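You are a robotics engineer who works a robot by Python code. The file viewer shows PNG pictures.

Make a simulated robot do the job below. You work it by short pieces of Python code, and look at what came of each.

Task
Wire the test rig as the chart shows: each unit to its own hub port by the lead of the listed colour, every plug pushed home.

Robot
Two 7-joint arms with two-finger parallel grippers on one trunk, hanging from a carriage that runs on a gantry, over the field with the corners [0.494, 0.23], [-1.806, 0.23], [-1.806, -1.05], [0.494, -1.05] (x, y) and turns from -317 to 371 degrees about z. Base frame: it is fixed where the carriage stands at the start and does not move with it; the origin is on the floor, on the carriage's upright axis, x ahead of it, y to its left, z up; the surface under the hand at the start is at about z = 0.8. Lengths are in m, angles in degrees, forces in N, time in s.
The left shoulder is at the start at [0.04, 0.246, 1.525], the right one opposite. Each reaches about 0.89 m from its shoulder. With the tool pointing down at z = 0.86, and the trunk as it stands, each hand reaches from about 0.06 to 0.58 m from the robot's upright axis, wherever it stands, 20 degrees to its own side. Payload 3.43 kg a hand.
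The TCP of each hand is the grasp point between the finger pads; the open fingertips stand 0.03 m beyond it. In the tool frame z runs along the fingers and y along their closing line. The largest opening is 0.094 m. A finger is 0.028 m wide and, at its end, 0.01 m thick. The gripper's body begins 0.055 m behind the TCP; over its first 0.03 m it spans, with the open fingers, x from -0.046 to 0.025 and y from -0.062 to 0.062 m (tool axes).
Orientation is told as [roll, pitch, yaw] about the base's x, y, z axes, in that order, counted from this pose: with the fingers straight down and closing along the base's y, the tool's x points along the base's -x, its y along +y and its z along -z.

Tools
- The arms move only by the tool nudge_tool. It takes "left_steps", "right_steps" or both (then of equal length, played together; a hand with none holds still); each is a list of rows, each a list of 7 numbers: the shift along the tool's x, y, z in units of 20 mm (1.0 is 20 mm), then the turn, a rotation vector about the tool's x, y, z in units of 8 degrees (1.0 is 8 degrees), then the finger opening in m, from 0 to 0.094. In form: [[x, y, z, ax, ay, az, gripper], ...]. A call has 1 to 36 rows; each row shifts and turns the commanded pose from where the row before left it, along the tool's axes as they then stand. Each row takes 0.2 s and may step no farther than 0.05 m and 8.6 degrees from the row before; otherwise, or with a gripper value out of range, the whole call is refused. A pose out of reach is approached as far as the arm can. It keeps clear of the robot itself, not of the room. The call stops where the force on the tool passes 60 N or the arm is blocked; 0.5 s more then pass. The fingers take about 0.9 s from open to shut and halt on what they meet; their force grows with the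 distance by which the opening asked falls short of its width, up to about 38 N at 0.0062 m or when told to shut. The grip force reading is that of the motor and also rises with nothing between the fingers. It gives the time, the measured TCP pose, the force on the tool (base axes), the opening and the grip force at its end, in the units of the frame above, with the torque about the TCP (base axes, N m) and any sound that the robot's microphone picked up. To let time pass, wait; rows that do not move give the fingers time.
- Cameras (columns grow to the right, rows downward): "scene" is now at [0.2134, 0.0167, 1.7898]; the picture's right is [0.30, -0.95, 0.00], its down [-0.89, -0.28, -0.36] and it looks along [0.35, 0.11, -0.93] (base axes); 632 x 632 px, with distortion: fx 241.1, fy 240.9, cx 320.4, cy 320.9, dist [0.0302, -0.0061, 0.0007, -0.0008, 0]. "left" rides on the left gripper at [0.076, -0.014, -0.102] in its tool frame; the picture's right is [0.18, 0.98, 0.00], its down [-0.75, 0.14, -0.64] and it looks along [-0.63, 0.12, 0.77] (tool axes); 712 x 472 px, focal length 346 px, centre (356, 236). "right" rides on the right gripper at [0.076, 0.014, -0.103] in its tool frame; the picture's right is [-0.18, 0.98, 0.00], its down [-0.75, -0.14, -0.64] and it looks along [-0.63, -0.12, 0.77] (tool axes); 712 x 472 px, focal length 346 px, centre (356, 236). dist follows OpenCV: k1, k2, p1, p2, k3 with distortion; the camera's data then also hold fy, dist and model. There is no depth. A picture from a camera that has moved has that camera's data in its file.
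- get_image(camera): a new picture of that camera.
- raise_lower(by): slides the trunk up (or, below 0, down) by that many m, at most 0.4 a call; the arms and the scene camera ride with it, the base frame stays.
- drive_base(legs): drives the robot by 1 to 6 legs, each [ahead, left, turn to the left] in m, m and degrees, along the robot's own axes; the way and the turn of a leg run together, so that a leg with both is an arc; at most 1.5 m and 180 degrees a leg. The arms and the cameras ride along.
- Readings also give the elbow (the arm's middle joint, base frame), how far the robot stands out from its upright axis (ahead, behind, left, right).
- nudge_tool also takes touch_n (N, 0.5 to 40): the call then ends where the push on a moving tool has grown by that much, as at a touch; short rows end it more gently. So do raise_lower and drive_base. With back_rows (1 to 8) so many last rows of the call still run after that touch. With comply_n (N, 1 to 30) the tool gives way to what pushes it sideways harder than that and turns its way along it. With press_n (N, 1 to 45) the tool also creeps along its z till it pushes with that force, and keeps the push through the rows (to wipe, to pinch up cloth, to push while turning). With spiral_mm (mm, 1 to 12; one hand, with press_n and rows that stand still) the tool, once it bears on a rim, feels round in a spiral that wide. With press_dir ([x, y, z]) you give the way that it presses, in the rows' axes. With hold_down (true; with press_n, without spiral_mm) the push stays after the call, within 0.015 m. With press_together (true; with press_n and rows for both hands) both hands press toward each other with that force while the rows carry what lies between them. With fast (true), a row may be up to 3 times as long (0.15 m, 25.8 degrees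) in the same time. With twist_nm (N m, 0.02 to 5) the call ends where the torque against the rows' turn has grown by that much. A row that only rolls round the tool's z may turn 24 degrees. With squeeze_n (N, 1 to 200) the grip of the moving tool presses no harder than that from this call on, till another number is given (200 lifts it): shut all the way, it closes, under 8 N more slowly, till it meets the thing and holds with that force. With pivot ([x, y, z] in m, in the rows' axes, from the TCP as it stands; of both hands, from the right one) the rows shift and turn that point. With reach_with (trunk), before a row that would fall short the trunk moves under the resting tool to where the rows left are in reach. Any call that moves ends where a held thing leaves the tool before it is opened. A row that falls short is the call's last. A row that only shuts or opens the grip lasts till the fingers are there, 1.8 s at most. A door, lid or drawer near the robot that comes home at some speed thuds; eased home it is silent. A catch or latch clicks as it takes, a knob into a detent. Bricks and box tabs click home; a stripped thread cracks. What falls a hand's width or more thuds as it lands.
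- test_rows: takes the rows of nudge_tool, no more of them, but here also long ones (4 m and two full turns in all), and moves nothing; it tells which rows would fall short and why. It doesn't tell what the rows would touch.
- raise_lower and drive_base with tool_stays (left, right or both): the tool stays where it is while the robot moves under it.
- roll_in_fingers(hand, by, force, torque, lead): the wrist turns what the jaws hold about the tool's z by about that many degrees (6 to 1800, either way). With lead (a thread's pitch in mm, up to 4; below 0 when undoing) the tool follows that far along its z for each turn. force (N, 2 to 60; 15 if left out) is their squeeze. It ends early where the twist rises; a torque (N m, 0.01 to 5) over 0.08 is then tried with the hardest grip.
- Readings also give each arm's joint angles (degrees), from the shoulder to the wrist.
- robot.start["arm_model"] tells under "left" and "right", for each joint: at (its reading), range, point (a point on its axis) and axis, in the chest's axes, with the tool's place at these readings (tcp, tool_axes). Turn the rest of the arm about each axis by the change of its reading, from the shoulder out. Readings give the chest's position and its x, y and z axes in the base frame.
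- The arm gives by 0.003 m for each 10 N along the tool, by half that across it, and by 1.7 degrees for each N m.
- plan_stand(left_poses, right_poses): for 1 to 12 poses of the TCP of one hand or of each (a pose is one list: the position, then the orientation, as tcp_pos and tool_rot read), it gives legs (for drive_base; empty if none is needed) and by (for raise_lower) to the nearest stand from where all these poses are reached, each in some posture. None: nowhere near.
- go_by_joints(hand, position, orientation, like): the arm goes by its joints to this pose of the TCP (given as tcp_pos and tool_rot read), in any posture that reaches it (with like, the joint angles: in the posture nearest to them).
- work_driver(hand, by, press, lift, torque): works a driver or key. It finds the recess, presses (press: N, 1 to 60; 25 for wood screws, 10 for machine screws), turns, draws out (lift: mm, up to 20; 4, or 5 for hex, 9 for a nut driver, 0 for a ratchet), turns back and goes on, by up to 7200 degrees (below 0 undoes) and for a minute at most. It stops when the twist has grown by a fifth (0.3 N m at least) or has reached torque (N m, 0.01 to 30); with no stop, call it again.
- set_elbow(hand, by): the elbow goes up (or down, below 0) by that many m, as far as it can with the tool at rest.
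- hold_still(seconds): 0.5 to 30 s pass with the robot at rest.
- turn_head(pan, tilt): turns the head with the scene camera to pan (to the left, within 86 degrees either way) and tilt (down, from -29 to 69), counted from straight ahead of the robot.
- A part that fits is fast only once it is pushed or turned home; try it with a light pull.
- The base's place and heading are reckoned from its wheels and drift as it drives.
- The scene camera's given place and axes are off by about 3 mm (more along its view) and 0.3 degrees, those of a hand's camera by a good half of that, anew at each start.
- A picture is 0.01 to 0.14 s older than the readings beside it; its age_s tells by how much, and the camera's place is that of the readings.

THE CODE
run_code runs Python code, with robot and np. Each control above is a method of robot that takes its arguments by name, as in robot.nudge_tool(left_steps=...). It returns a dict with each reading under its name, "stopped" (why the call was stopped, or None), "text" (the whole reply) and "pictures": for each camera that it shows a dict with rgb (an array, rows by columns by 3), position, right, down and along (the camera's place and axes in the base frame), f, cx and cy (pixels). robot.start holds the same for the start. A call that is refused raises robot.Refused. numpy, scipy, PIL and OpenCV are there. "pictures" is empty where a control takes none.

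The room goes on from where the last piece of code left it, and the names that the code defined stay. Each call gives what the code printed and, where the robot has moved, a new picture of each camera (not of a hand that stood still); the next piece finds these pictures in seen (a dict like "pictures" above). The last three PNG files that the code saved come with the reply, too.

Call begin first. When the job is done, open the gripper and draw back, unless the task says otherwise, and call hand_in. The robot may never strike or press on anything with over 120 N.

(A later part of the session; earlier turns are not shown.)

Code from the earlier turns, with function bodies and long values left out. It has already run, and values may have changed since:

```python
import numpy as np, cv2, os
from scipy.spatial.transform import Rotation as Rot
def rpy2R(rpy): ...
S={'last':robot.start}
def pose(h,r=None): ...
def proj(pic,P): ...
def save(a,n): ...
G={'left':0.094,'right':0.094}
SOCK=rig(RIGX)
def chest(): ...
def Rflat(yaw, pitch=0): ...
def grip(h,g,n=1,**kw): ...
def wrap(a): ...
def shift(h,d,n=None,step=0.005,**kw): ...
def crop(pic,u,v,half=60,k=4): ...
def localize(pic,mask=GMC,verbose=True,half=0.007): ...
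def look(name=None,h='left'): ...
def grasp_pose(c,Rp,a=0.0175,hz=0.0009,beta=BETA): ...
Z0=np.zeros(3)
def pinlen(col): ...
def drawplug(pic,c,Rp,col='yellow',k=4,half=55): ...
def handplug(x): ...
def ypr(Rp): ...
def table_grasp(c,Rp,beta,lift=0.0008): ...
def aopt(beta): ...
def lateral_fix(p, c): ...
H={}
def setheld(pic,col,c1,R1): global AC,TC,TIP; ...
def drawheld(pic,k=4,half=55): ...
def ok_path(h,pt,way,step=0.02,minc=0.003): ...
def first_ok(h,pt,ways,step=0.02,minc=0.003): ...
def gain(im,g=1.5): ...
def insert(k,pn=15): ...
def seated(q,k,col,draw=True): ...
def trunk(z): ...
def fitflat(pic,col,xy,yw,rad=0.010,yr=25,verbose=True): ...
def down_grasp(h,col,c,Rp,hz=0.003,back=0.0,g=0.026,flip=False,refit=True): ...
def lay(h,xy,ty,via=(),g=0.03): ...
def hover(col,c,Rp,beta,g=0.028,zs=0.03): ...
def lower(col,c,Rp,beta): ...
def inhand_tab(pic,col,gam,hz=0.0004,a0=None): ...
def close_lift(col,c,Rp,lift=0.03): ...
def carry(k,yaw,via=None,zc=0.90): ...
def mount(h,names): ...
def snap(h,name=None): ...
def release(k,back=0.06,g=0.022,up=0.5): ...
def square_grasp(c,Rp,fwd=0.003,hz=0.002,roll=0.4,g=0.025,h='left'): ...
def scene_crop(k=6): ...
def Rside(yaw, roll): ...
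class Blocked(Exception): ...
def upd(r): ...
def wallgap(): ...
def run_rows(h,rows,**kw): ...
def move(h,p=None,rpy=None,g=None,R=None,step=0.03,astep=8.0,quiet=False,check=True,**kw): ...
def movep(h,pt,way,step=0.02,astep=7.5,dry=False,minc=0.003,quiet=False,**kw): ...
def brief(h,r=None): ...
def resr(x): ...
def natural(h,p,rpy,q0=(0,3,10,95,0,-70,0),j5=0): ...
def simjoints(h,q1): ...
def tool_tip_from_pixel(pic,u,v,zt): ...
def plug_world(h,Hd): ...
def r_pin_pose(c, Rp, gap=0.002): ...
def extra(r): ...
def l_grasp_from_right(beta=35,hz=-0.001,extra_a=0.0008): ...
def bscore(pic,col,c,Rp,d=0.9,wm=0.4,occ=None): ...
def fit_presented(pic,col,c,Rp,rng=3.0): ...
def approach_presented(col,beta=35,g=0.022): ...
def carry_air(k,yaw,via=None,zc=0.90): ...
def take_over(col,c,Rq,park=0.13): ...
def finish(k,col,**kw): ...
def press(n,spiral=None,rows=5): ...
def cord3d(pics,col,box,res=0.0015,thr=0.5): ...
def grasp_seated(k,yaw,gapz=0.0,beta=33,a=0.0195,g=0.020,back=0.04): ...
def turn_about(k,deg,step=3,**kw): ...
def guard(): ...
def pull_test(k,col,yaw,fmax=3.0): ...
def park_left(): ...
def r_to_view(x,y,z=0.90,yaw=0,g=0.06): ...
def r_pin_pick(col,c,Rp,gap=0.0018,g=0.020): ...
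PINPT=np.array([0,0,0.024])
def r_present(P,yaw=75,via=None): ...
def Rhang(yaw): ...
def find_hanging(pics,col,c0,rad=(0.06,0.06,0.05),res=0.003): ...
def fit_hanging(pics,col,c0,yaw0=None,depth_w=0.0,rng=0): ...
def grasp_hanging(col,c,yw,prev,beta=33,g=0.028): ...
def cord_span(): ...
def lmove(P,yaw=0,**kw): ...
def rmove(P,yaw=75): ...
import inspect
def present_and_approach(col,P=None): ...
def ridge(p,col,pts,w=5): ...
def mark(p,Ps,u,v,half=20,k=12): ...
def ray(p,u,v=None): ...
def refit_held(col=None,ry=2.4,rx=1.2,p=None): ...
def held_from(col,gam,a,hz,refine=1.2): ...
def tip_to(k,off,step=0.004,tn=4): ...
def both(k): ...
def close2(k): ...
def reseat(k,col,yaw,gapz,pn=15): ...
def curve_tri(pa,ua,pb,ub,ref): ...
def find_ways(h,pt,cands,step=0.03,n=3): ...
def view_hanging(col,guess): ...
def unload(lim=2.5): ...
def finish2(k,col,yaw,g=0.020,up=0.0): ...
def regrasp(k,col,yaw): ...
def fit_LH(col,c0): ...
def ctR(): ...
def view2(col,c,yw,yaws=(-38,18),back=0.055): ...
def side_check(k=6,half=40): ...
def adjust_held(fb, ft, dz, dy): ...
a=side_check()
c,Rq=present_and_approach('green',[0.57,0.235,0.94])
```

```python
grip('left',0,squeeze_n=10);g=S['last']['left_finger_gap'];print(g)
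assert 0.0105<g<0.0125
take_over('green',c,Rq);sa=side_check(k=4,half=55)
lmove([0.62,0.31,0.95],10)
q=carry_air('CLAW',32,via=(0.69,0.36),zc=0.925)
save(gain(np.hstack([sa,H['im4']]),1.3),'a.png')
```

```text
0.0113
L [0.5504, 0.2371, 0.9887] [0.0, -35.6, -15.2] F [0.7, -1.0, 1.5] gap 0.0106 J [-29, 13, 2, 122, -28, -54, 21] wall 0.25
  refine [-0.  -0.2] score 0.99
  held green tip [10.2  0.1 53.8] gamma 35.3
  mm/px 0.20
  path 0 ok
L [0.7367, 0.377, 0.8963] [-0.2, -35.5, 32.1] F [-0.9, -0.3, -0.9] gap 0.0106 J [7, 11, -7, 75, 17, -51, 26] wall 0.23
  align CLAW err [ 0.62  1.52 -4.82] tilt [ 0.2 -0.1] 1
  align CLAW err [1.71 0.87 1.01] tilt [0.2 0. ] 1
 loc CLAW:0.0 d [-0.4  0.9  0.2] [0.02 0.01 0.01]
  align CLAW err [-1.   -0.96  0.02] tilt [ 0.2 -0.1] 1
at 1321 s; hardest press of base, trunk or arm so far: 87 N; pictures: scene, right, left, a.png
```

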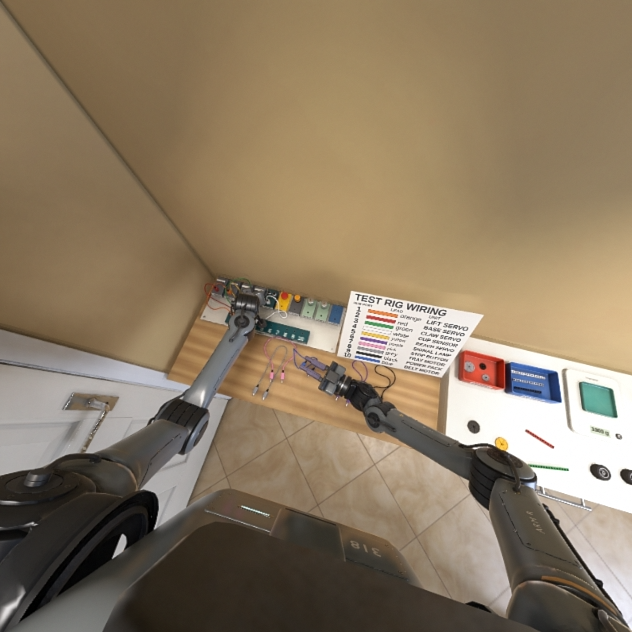

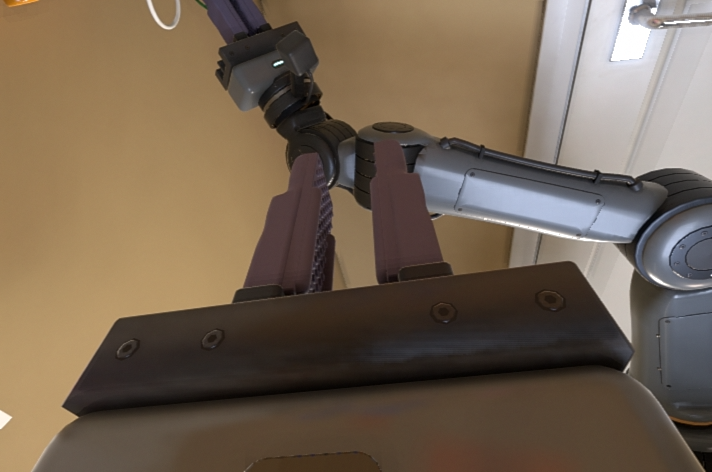

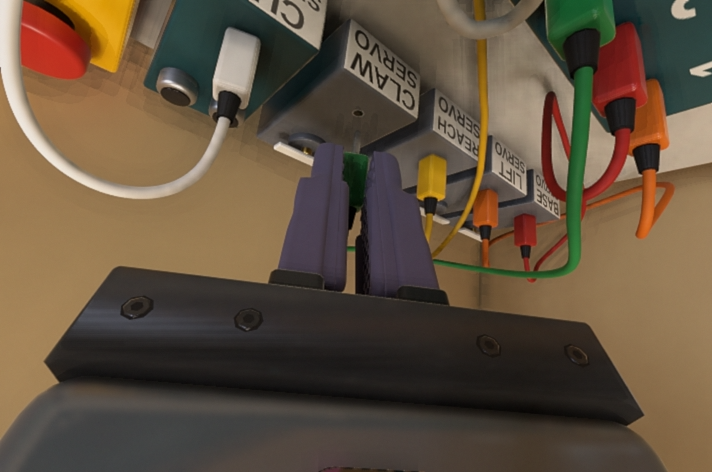

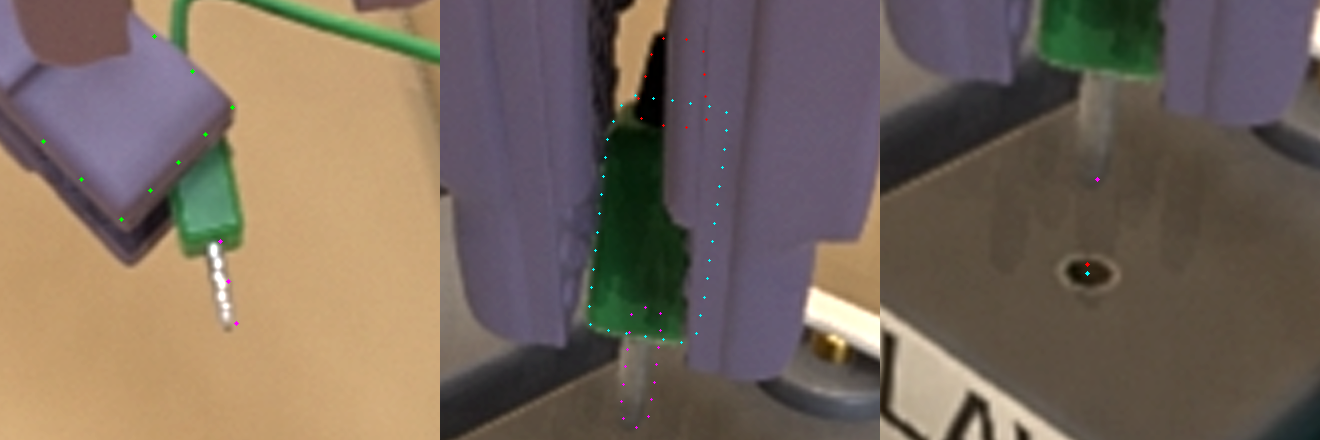

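```python
adjust_held(-0.6,-0.8,0,0.1)
finish2('CLAW','green',32,up=0.4)
```

```text
held green tip [10.9  0.2 53.3] gamma 36.1
tip-socket mm [ 1.95 -0.23 -4.23] 0
   heard: snap
  F [-2.27, -2.76, 8.14] [-0.3, -35.7, 32.1]
tip-socket mm [  0.65   0.16 -15.05] 0
 seat CLAW green gap mm -0.8 (edge 4)
at 1333 s; hardest press of base, trunk or arm so far: 87 N; pictures: scene, left, a.png
```

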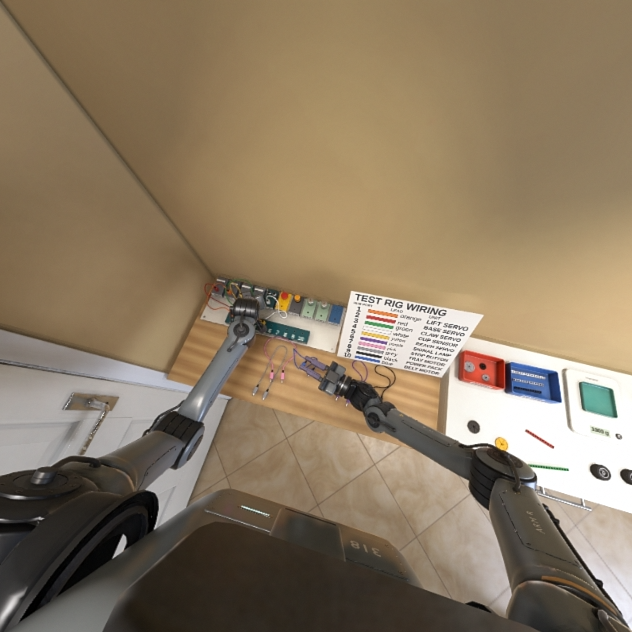

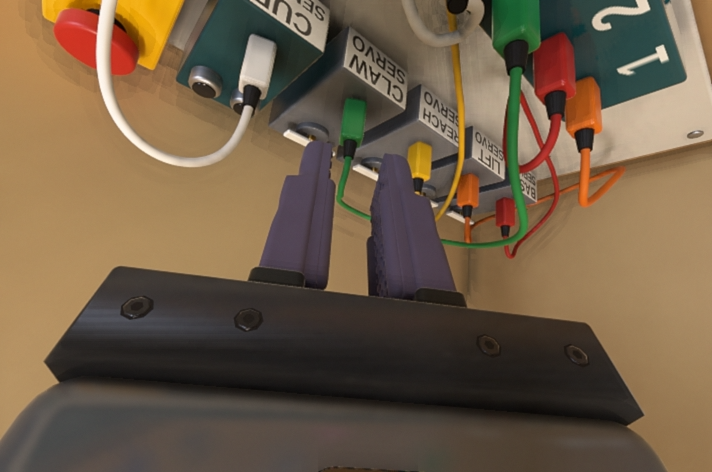

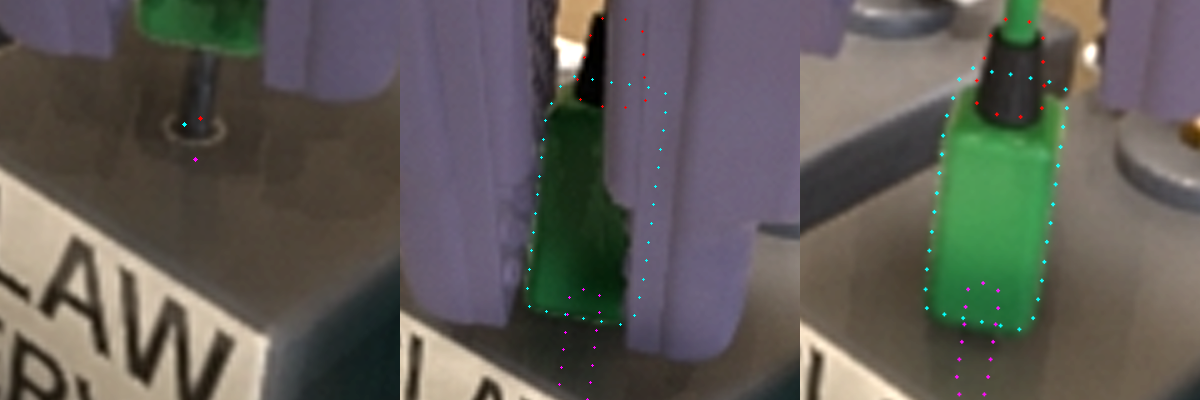

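```python
tp,TR=pose('left');movep('left',Z0,[(tp+[-0.02,-0.01,0.035],TR),(np.array([0.66,0.29,0.96]),rpy2R([0,-30,0]))],touch_n=5)
grip('left',0.07);qa=localize(look());
movep('left',Z0,[(np.array([0.67,0.24,0.96]),rpy2R([0,-30,35]))],touch_n=5);qb=localize(look())
save(gain(np.hstack([crop(qq,*proj(qq,SOCK['STOP']+[-0.02,0,0.01])[0],100,3) for qq in(qa,qb)]),1.2),'b.png')
movep('left',Z0,[(np.array([0.60,0.36,0.98]),rpy2R([0,-35,0]))],touch_n=5);park_left()
p=r_to_view(0.50,0.17,0.91,g=0.094);save(gain(crop(p,356,150,150,3),1.1),'a.png')
```

```text
L [0.6586, 0.2888, 0.961] [-0.1, -30.1, 0.3] F [0.1, 0.1, 0.9] gap 0.0197 J [-9, 4, 5, 104, -15, -64, 13] wall 0.28
 loc STOP:0.4 LAMP:0.3 BELT:0.0 d [-0.4  1.6  1.5] [ 0.08 -0.02 -0.  ]
L [0.6709, 0.2402, 0.9601] [-0.1, -30.2, 35.1] F [0.2, 0.4, -0.9] gap 0.0698 J [7, 20, -39, 95, 45, -76, 31] wall 0.21
 loc h6:0.1 STOP:0.0 LAMP:0.1 d [ 1.3  1.  -0.3] [ 0.09 -0.01 -0.02]
L [0.6017, 0.3589, 0.9811] [0.3, -34.8, 0.3] F [1.2, 0.1, -0.2] gap 0.0698 J [-18, 5, 20, 112, -36, -57, 23] wall 0.20
  path 0 ok
L [0.5305, 0.4109, 0.9922] [-0.5, -35.1, -0.1] F [-0.7, 0.2, -0.2] gap 0.0698 J [-26, 6, 34, 117, -54, -48, 32] wall 0.13
  path 0 right hand would fall short: row 15 (row 15: the arm would meet the robot's body; short by 0.003 m and 4.0 deg
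  path 1 right hand would fall short: row 17 (row 17: the arm would meet the robot's body; short by 0.003 m and 3.0 deg
  path 2 right hand would fall short: row 16 (row 16: the arm would meet the robot's body; short by 0.004 m and 3.0 deg
  path 3 ok
R [0.5011, 0.169, 0.9101] [-0.1, 0.1, 0.0] F [0.1, -0.6, -0.8] gap 0.094 J [38, -17, -76, 51, -72, -55, 141] wall 0.13
at 1358 s; hardest press of base, trunk or arm so far: 87 N; pictures: scene, right, left, b.png, a.png
```

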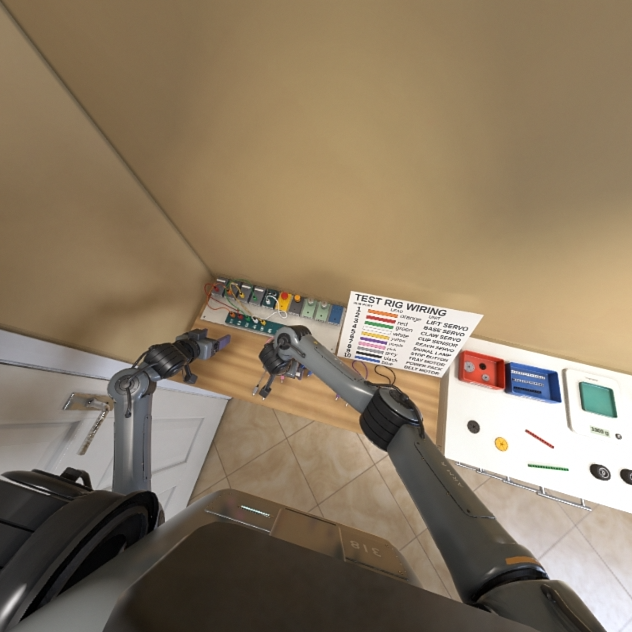

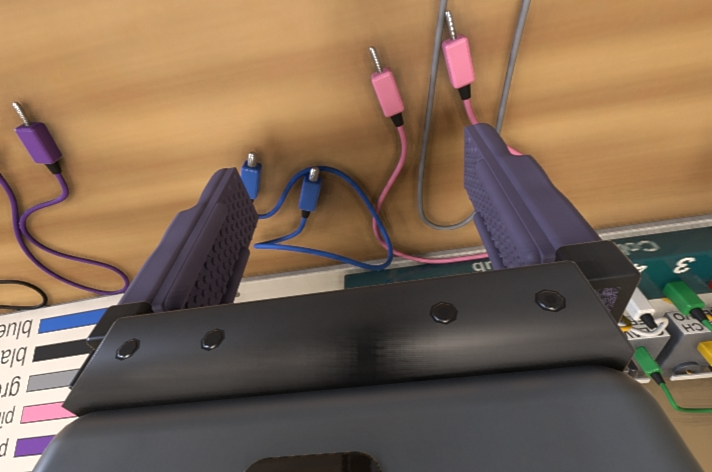

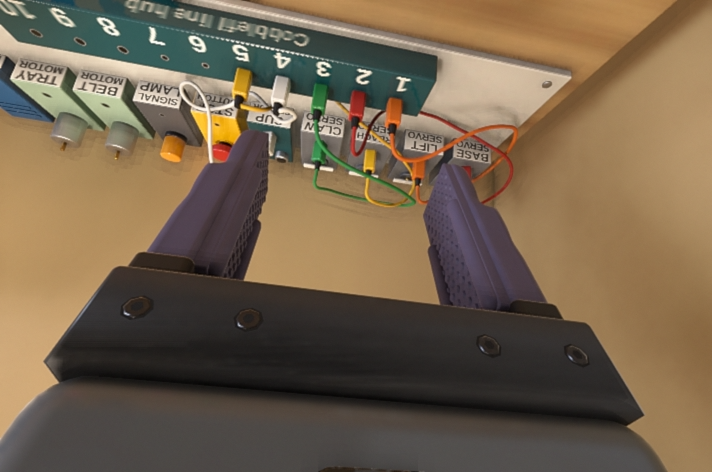

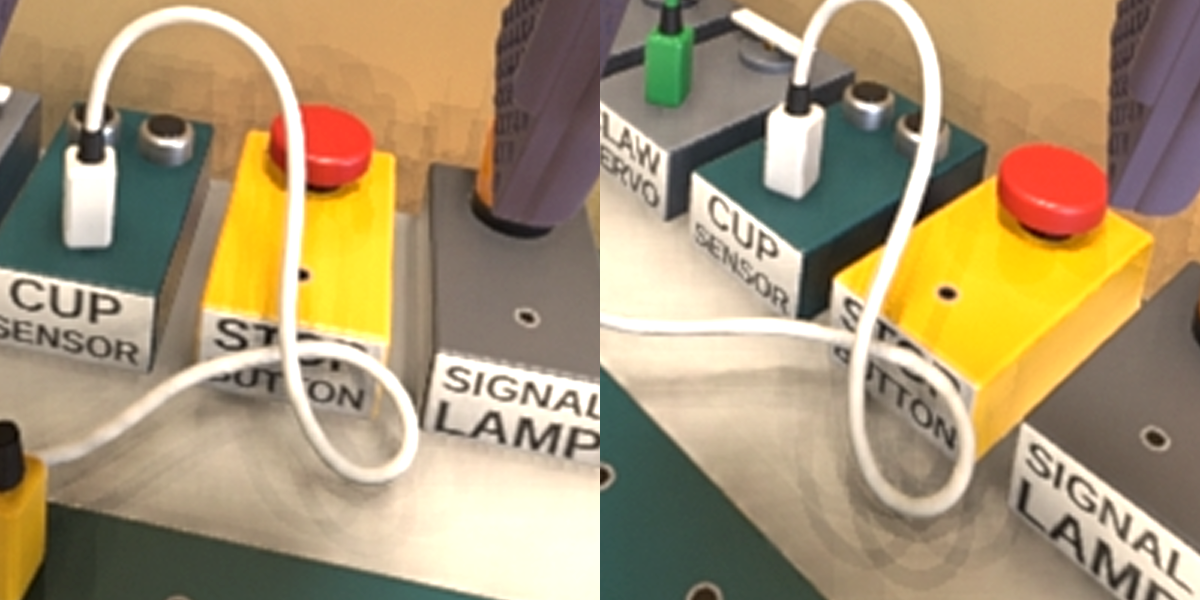

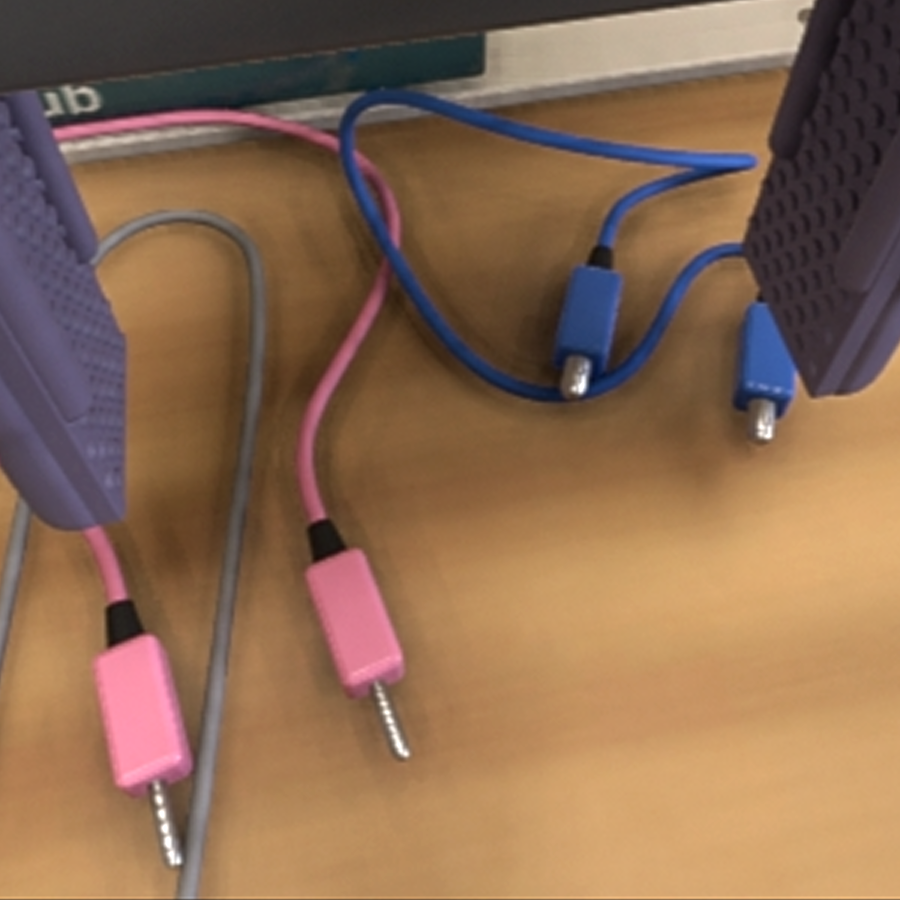

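```python
c,Rp=fitflat(p,'pink',(0.49,0.19),185,rad=0.015)
r_pin_pick('pink',c,Rp);shift('right',[0,0.005,0.04],step=0.01)
save(gain(H['im'],1.2),'a.png')
W=find_ways('right',PINPT,[[([x,0.22,z1],rpy2R([0,pt_,yy])),([0.53,0.22,1.04],rpy2R([0,-65,65])),([0.54,0.22,1.16],Rside(75,0))] for x in(0.49,0.51) for z1 in(0.92,0.95) for pt_,yy in((-35,35),(-20,50),(-45,10),(0,40))],n=1)
```

```text
pink flat at [0.4937 0.1904] yaw -167.1 score 1.25
Traceback (most recent call last):
  File "code173", line 2, in <module>
    r_pin_pick('pink',c,Rp);shift('right',[0,0.005,0.04],step=0.01)
    ~~~~~~~~~~^^^^^^^^^^^^^
  File "code104", line 7, in r_pin_pick
    P,R=tgt(c,Rp,0.03);movep('right',Z0,[(P,R)],quiet=True)
                       ~~~~~^^^^^^^^^^^^^^^^^^^^^^^^^^^^^^^
  File "code74", line 37, in movep
    if 'every row is in reach' not in t: raise Short(t)
                                         ^^^^^^^^^^^^^^
Short: right hand would fall short: row 2, 3, 4 (row 2: the arm would meet the robot's body; short by 0.006 m and 1.0 degrees; the last pose is in reach with the trunk moved by -0.05 m; with reach_with the robot looks for a place from which the rows are in reach)
at 1358 s; hardest press of base, trunk or arm so far: 87 N; pictures: scene
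```

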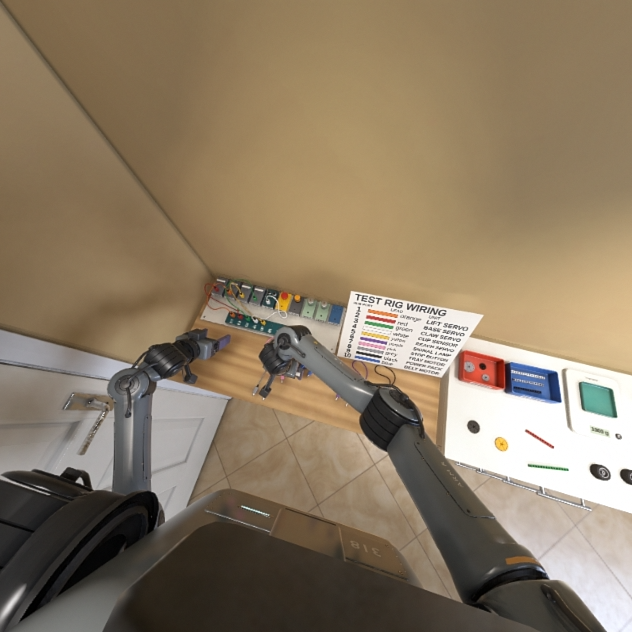

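```python
print(S['last']['left_elbow'],chest())
trunk(1.44);print(S['last']['left_elbow'],wallgap());guard()
trunk(1.41);print(S['last']['left_elbow'],wallgap(),S['last']['right_elbow']);guard()
p=look(h='right');c,Rp=fitflat(p,'pink',c[:2],ypr(Rp)[0],rad=0.006)
d=Rflat(ypr(Rp)[0])[:,0];P=np.r_[(c+d*0.0278)[:2],0.828];print(ok_path('right',Z0,[(P+[0,0,0.03],rpy2R([0,0,wrap(ypr(Rp)[0]-180)])),(P,rpy2R([0,0,wrap(ypr(Rp)[0]-180)]))],0.02,-0.01))
```

```text
[0.1018, 0.307, 1.151] [0.1825 0.0077 1.4648]
[0.1075, 0.3183, 1.1308] 0.12219999999999998
[0.1171, 0.3356, 1.0953] 0.10950000000000004 [0.4605, -0.1155, 1.1993]
  pink flat at [0.4937 0.1904] yaw -166.9 score 1.25
(False, "right hand would fall short: row 5, 6 (row 5: the arm would meet the robot's body; short by 0.008 m and 0.0 degrees; the last pose is in reach with the trunk moved by -0.05 m; with reach_with the robot looks for a place from which the rows are in reach)")
at 1361 s; hardest press of base, trunk or arm so far: 87 N; pictures: scene
```

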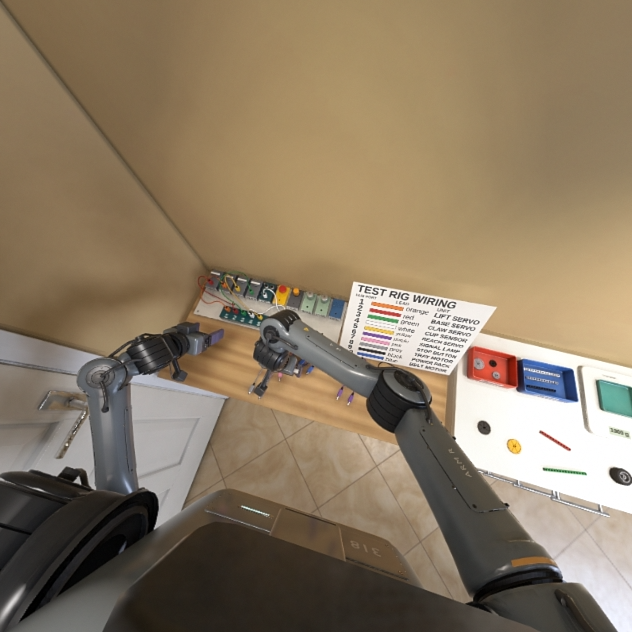

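```python
def reach_pin(c,Rp):
    d=Rflat(ypr(Rp)[0])[:,0];P=np.r_[(c+d*0.0278)[:2],0.826];R=rpy2R([0,0,wrap(ypr(Rp)[0]-180)]);return ok_path('right',Z0,[(P+[0,0,0.03],R),(P,R)],0.02,-0.01)
trunk(1.38);print(S['last']['left_elbow'],wallgap(),S['last']['right_elbow'],S['last']['right_joint angles']);guard()
print(reach_pin(c,Rp))
```

```text
[0.1274, 0.3612, 1.0725] 0.10329999999999995 [0.4886, -0.1119, 1.2086] [57.7, -16.7, -92.1, 66.0, -83.6, -31.2, 171.5]
(True, 'every row is in reach')
at 1362 s; hardest press of base, trunk or arm so far: 87 N; pictures: scene
```

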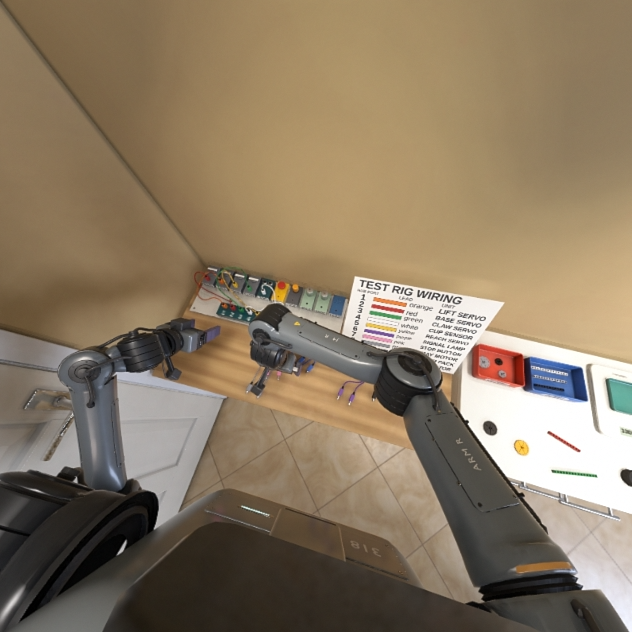

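```python
r_pin_pick('pink',c,Rp);shift('right',[0,0.0,0.05],step=0.01)
save(gain(H['im'],1.2),'a.png')
trunk(1.42);guard()
W=find_ways('right',PINPT,[[([x,0.21,z1],rpy2R([0,pt_,yy])),([0.53,0.21,1.04],rpy2R([0,-65,65]))] for x in(0.49,0.51) for z1 in(0.92,0.95) for pt_,yy in((-35,35),(-20,50),(-45,10),(0,40))],n=1)
```

```text
pink flat at [0.4939 0.189 ] yaw -173.4 score 0.85
  pink flat at [0.4934 0.1913] yaw -166.8 score 0.83
  (touch)
  touch z 0.8309
  pink flat at [0.4941 0.1919] yaw -167.4 score 0.51
  in right tool [-28.1   3.2  24.5]
  pink flat at [0.4924 0.1909] yaw -167.3 score 0.54
  in right tool [-26.9   0.4  23.5]
R [0.4667, 0.1864, 0.8311] [0.0, 0.2, 6.5] F [0.6, -0.5, 0.6] gap 0.0019 J [49, -21, -97, 54, -72, -36, 155] wall 0.10
[([0.49, 0.21, 0.92], [0.0, -35.0, 35.0]), ([0.53, 0.21, 1.04], [0.0, -65.0, 65.0])]
at 1376 s; hardest press of base, trunk or arm so far: 87 N; pictures: scene, right, a.png
```

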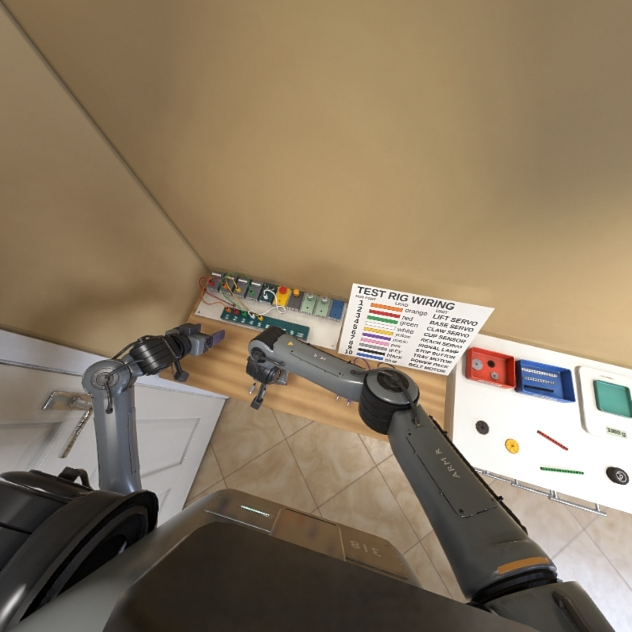

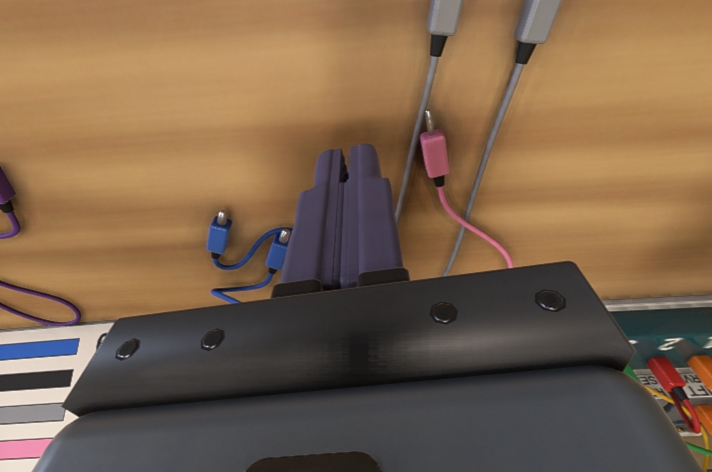

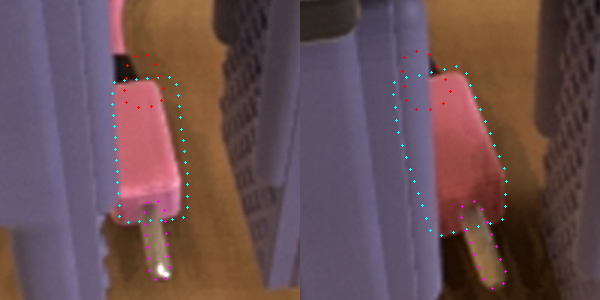

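```python
r=movep('right',PINPT,W[0],step=0.012,astep=6,touch_n=4);print(r['stopped'])
trunk(1.465);guard()
W=find_ways('right',PINPT,[[([0.54,y,1.17],Rside(75,0)),([0.545,0.19,1.17],Rside(75,0))] for y in(0.22,0.20)],n=1)
r=movep('right',PINPT,W[0],step=0.012,astep=6,touch_n=4);print(r['stopped'])
upd(robot.hold_still(seconds=4))
c,yw,pp=view_hanging('pink',[0.57,0.21,0.87])
```

```text
R [0.5205, 0.1901, 1.0519] [-0.1, -64.9, 65.1] F [0.6, -0.8, -0.3] gap 0.0019 J [88, -6, -146, 107, 35, -44, 91] wall 0.12
None
[([0.54, 0.22, 1.17], [75.0, -90.0, 0.0]), ([0.545, 0.19, 1.17], [75.0, -90.0, 0.0])]
R [0.5391, 0.1663, 1.1687] [-130.4, -89.9, -154.4] F [-0.2, -0.2, -0.2] gap 0.0019 J [71, 17, -130, 107, 46, -10, 60] wall 0.13
None
  coarse [0.576 0.225 0.871] 0.97
  hanging [0.575  0.2259 0.872 ] yaw -27 tilt [1.4 0. ] score 0.82
at 1411 s; hardest press of base, trunk or arm so far: 87 N; pictures: scene, right, left, a.png
```

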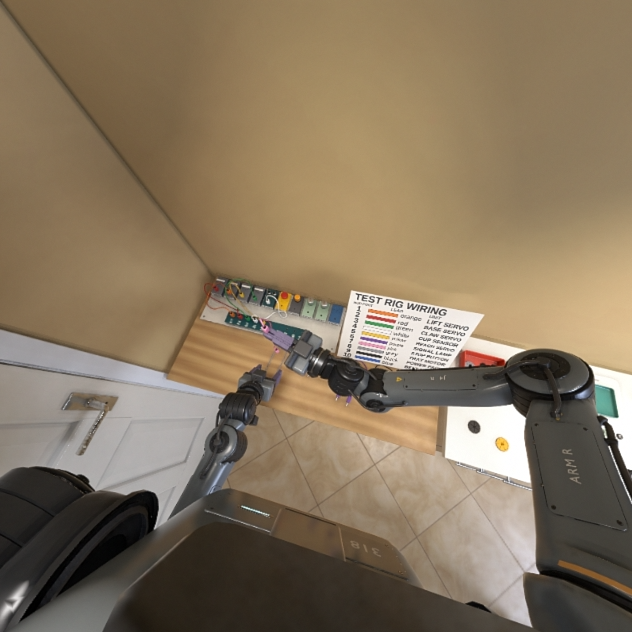

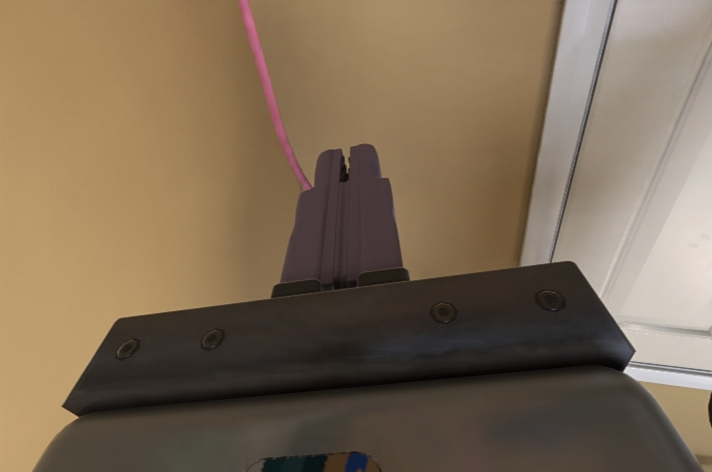

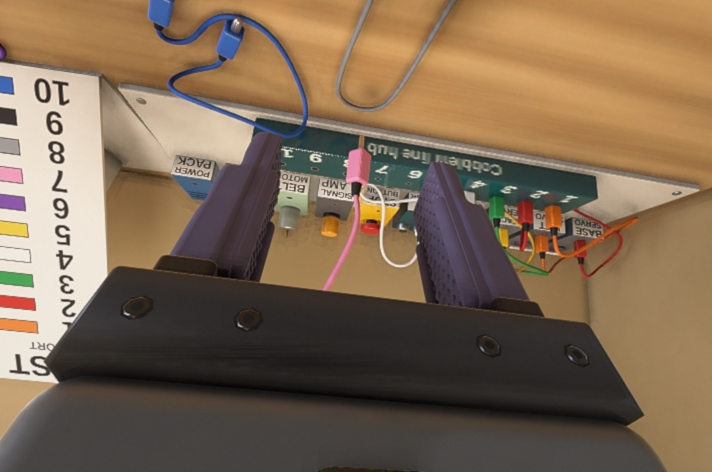

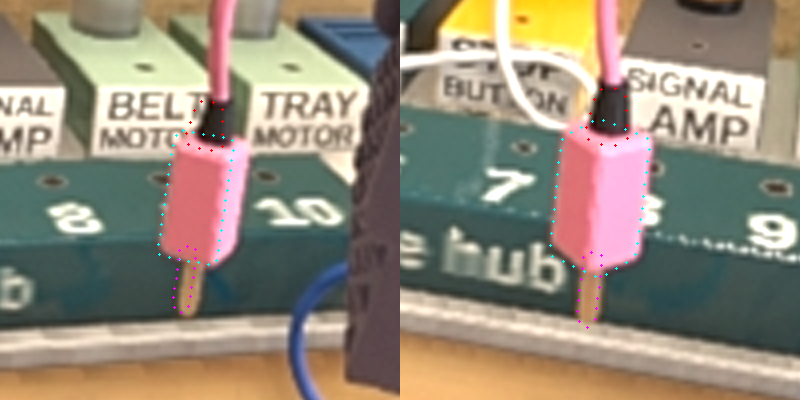

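```python
src=inspect.getsource(grasp_hanging).replace("ty=float(np.clip(yw,-25,25))","ty=float(np.clip(yw,-42,30))").replace("yw=fit_hanging(prev[-2:]+[p],col,c,yw,rng=2)","_=fit_hanging(prev[-2:]+[p],col,c,yw,rng=2)").replace("c,yw=fit_hanging([p],col,c,yw,depth_w","c,_=fit_hanging([p],col,c,yw,depth_w")
exec(src)
def view2(col,c,yw,yaws=(-38,18),back=0.055):
    G['left']=0.06;ps=[]
    for y in yaws:
        gp,GR=grasp_pose(c,Rhang(y),aopt(33)+0.001,-0.001,33)
        movep('left',Z0,[(gp-GR[:,2]*back,GR)],touch_n=4,quiet=True);upd(robot.hold_still(seconds=1.0));ps.append(look())
    c,yw=fit_hanging(ps,col,c,yw,rng=3)
    save(gain(np.hstack([drawplug(p,c,Rhang(yw),col,4,50) for p in ps]),1.1),'a.png');return c,yw,ps
c,yw,pp=view2('pink',c,-44,yaws=(10,-42))
```

```text
hanging [0.5754 0.229  0.8702] yaw 42 tilt [-0.7 -0.2] score 0.53
at 1420 s; hardest press of base, trunk or arm so far: 87 N; pictures: scene, left, a.png
```

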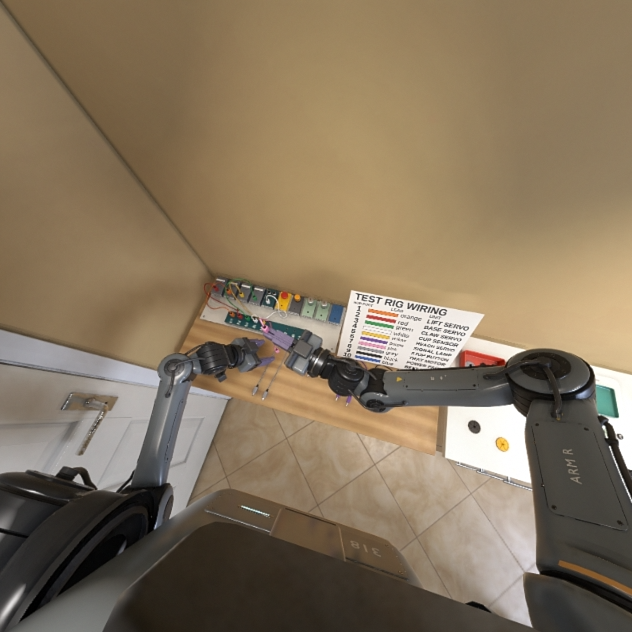

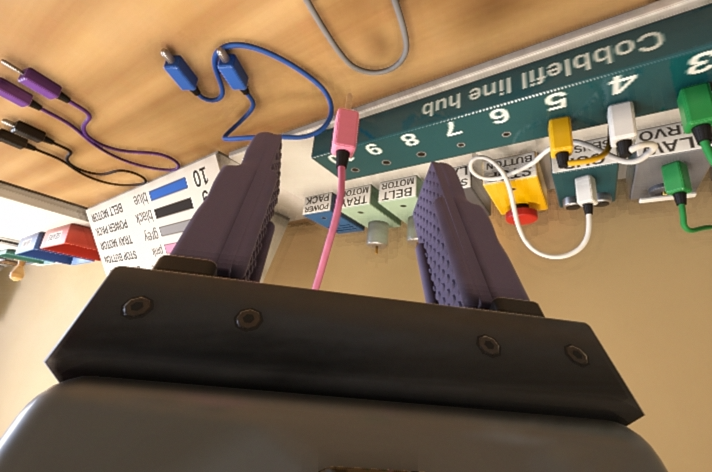

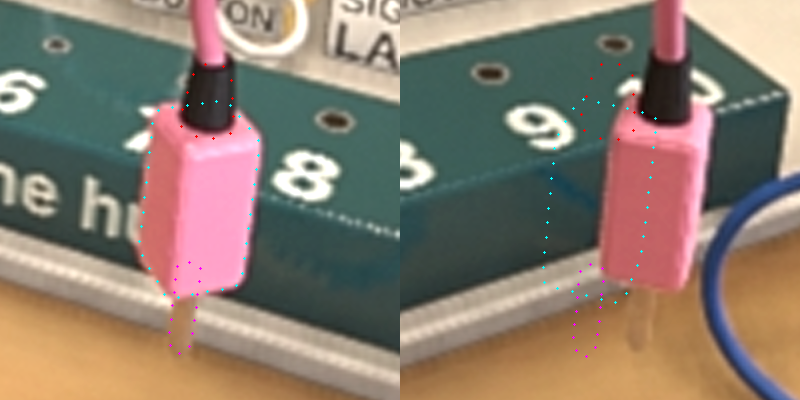

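```python
p3=look();upd(robot.hold_still(seconds=0.7));p4=look()
c=find_hanging([pp[0],p4],'pink',c,rad=(0.02,0.02,0.012),res=0.001);c,yw=fit_hanging([pp[0],p4],'pink',c,-46,rng=2)
save(gain(np.hstack([drawplug(p,c,Rhang(yw),'pink',3,50) for p in(pp[0],pp[1],p3,p4)]),1.1),'a.png')
```

```text
coarse [0.566 0.228 0.877] 1.07
  hanging [0.5671 0.2264 0.8752] yaw -42 tilt [-1.  -0.5] score 0.87
at 1421 s; hardest press of base, trunk or arm so far: 87 N; pictures: scene, a.png
```

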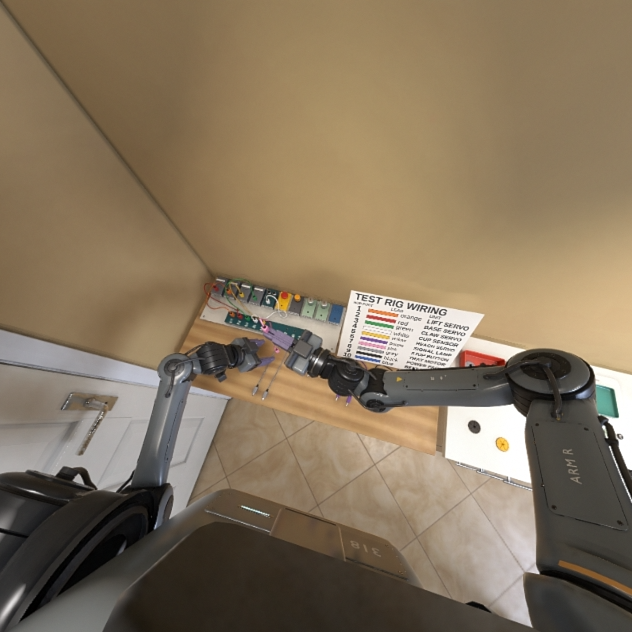

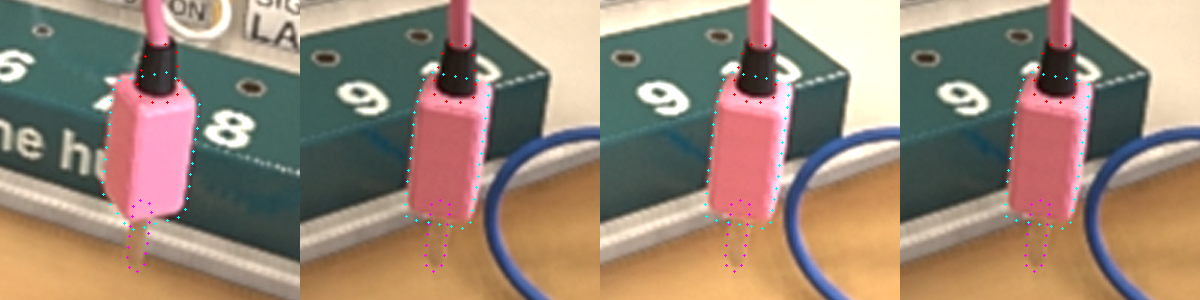

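```python
src=inspect.getsource(view2).replace("c,yw=fit_hanging(ps,col,c,yw,rng=3)","c=find_hanging(ps,col,c,rad=(0.016,0.016,0.010),res=0.001);c,yw=fit_hanging(ps,col,c,yw,rng=2)");exec(src)
grasp_hanging('pink',c,-42,[pp[0],p4]);im=H['im']
lmove([0.585,0.24,0.885],-10);rmove([0.545,0.15,1.12]);lmove([0.595,0.265,0.935],0);print(cord_span())
rmove([0.555,0.12,1.04]);rmove([0.565,0.125,0.97]);a=side_check();q=look()
save(gain(np.hstack([a,cv2.resize(drawheld(q,4,55),(480,480))]),1.3),'a.png');save(gain(im,1.1),'b.png')
```

```text
hanging [0.5671 0.2263 0.8754] yaw -35 tilt [-0.3 -1.4] score 0.78
  hanging [0.5685 0.2262 0.8763] yaw -40 tilt [-0.  -0.5] score 0.89
  hanging [0.5679 0.2257 0.8748] yaw -39 tilt [ 0.5 -0.1] score 0.90
  hanging [0.568  0.225  0.8748] yaw -40 tilt [ 0.5 -1.1] score 0.92
  in tool: centre [-5.6 -0.2 31.4] gamma 32.8 side -0.1 corner A: a=17.7 hz=-0.3
L [0.5513, 0.2399, 0.8994] [0.1, -32.8, -41.7] F [-0.3, 0.8, 0.1] gap 0.0112 J [-18, 7, 13, 101, -54, -45, 3] wall 0.22
  refine [ 0.2 -0.4] score 0.84
  held pink tip [ 8.5  0.3 53.4] gamma 32.8
0.22454458713840664
  mm/px 0.13
at 1448 s; hardest press of base, trunk or arm so far: 87 N; pictures: scene, right, left, a.png, b.png
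```

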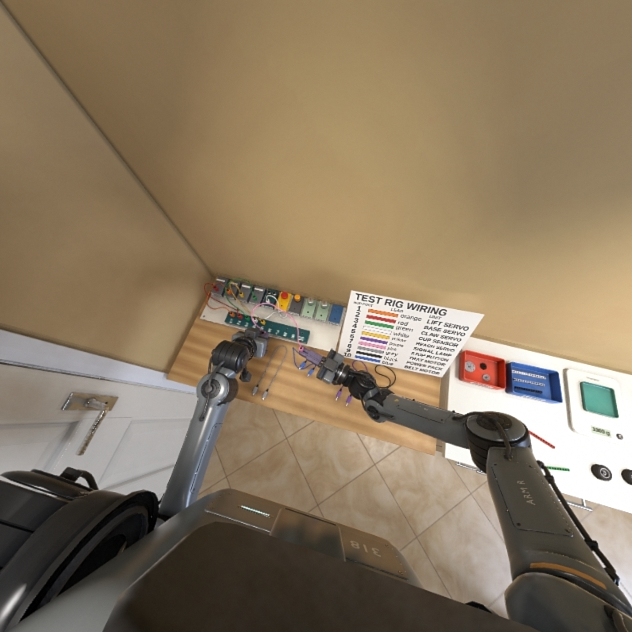

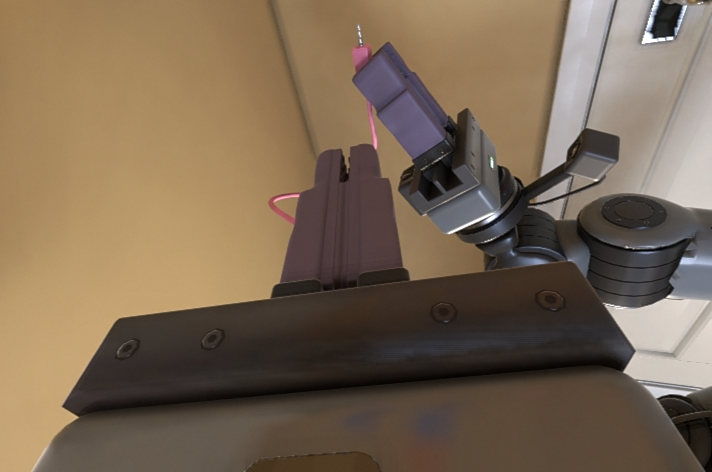

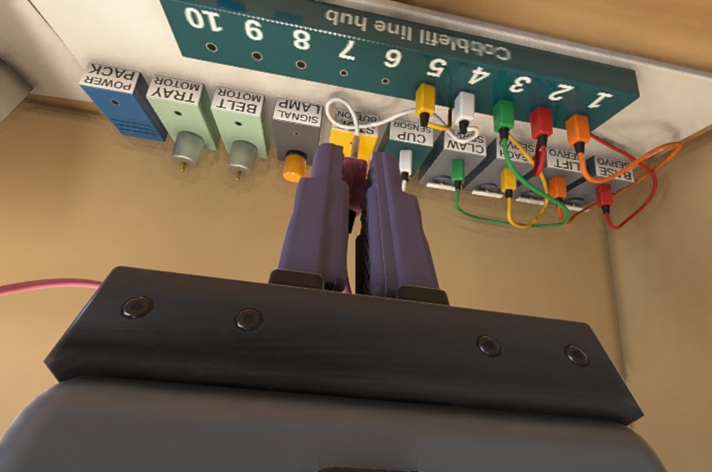

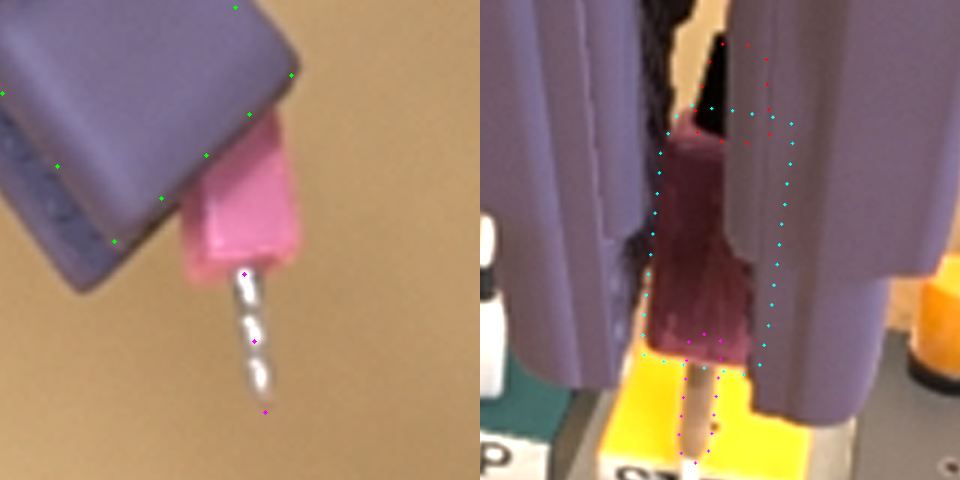

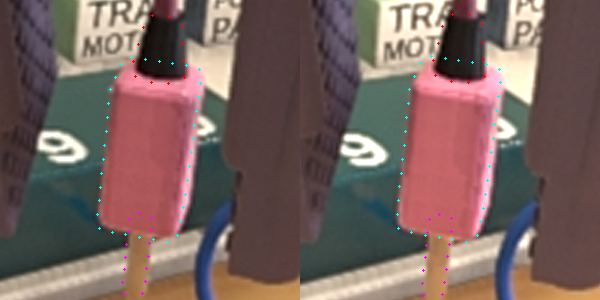

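```python
adjust_held(0,-0.2,0.7,-0.1)
q=carry_air('h7',0,via=(0.62,0.258),zc=0.885);print(cord_span())
save(gain(H['im4'],1.3),'a.png')
```

```text
held pink tip [ 8.3  0.2 52.7] gamma 33.6
  path 0 ok
L [0.6444, 0.2559, 0.8979] [-0.2, -33.8, 0.1] F [0.4, -0.2, -0.3] gap 0.0112 J [-12, 0, 1, 96, -1, -50, 0] wall 0.33
  align h7 err [-0.38  0.18 -6.16] tilt [ 0.2 -0. ] 8
  align h7 err [-0.5  -0.87  0.17] tilt [ 0.2 -0. ] 8
 loc h6:0.0 h7:0.0 LAMP:0.0 h8:0.0 BELT:0.0 h9:0.1 TRAY:0.0 h10:0.0 d [ 0.3 -0.6  0.1] [ 0.08  0.01 -0.  ]
  align h7 err [-0.55 -0.87 -0.74] tilt [ 0.2 -0. ] 8
0.2122053425437301
at 1457 s; hardest press of base, trunk or arm so far: 87 N; pictures: scene, left, a.png
```

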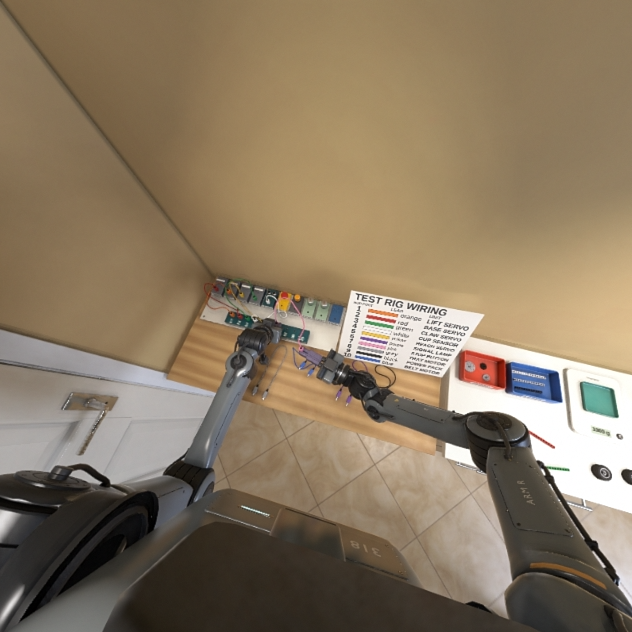

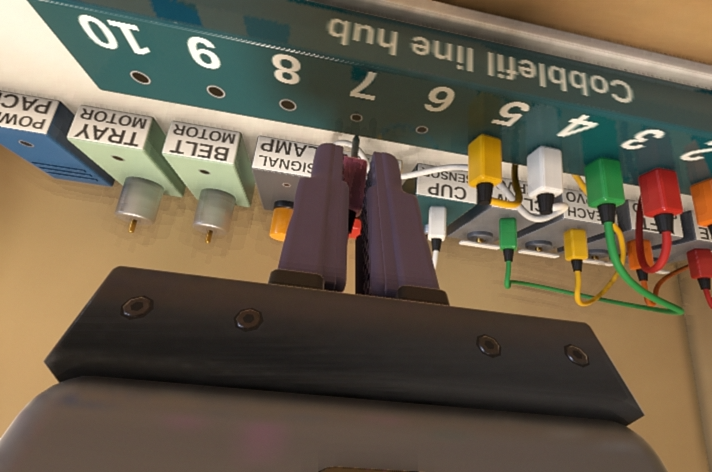

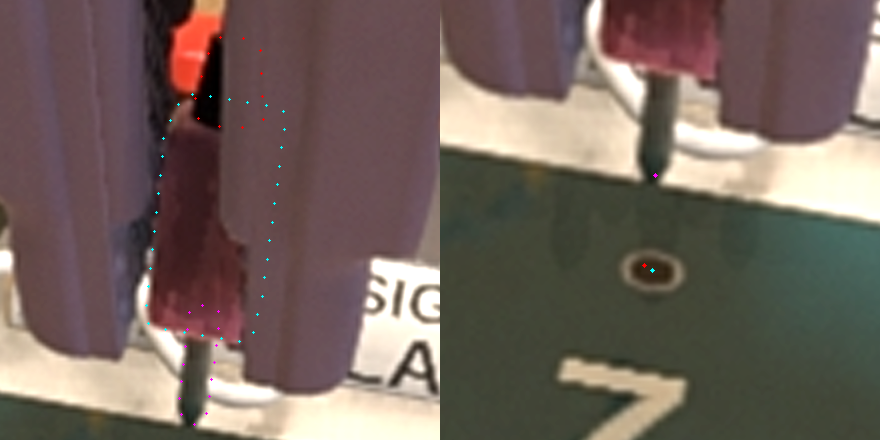

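```python
finish2('h7','pink',0,g=0.020)
```

```text
(touch)
tip-socket mm [ 0.62 -0.26 -2.44] 8
   the left tool went since the first touch: [-0.0002, 0.0003, -0.0059] | heard: snap
  F [-0.02, -0.94, 6.32] [-0.5, -34.6, -0.3]
tip-socket mm [  0.87  -0.27 -14.14] 4
 seat h7 pink gap mm 0.4 (edge 16)
at 1471 s; hardest press of base, trunk or arm so far: 87 N; pictures: scene, left, a.png
```

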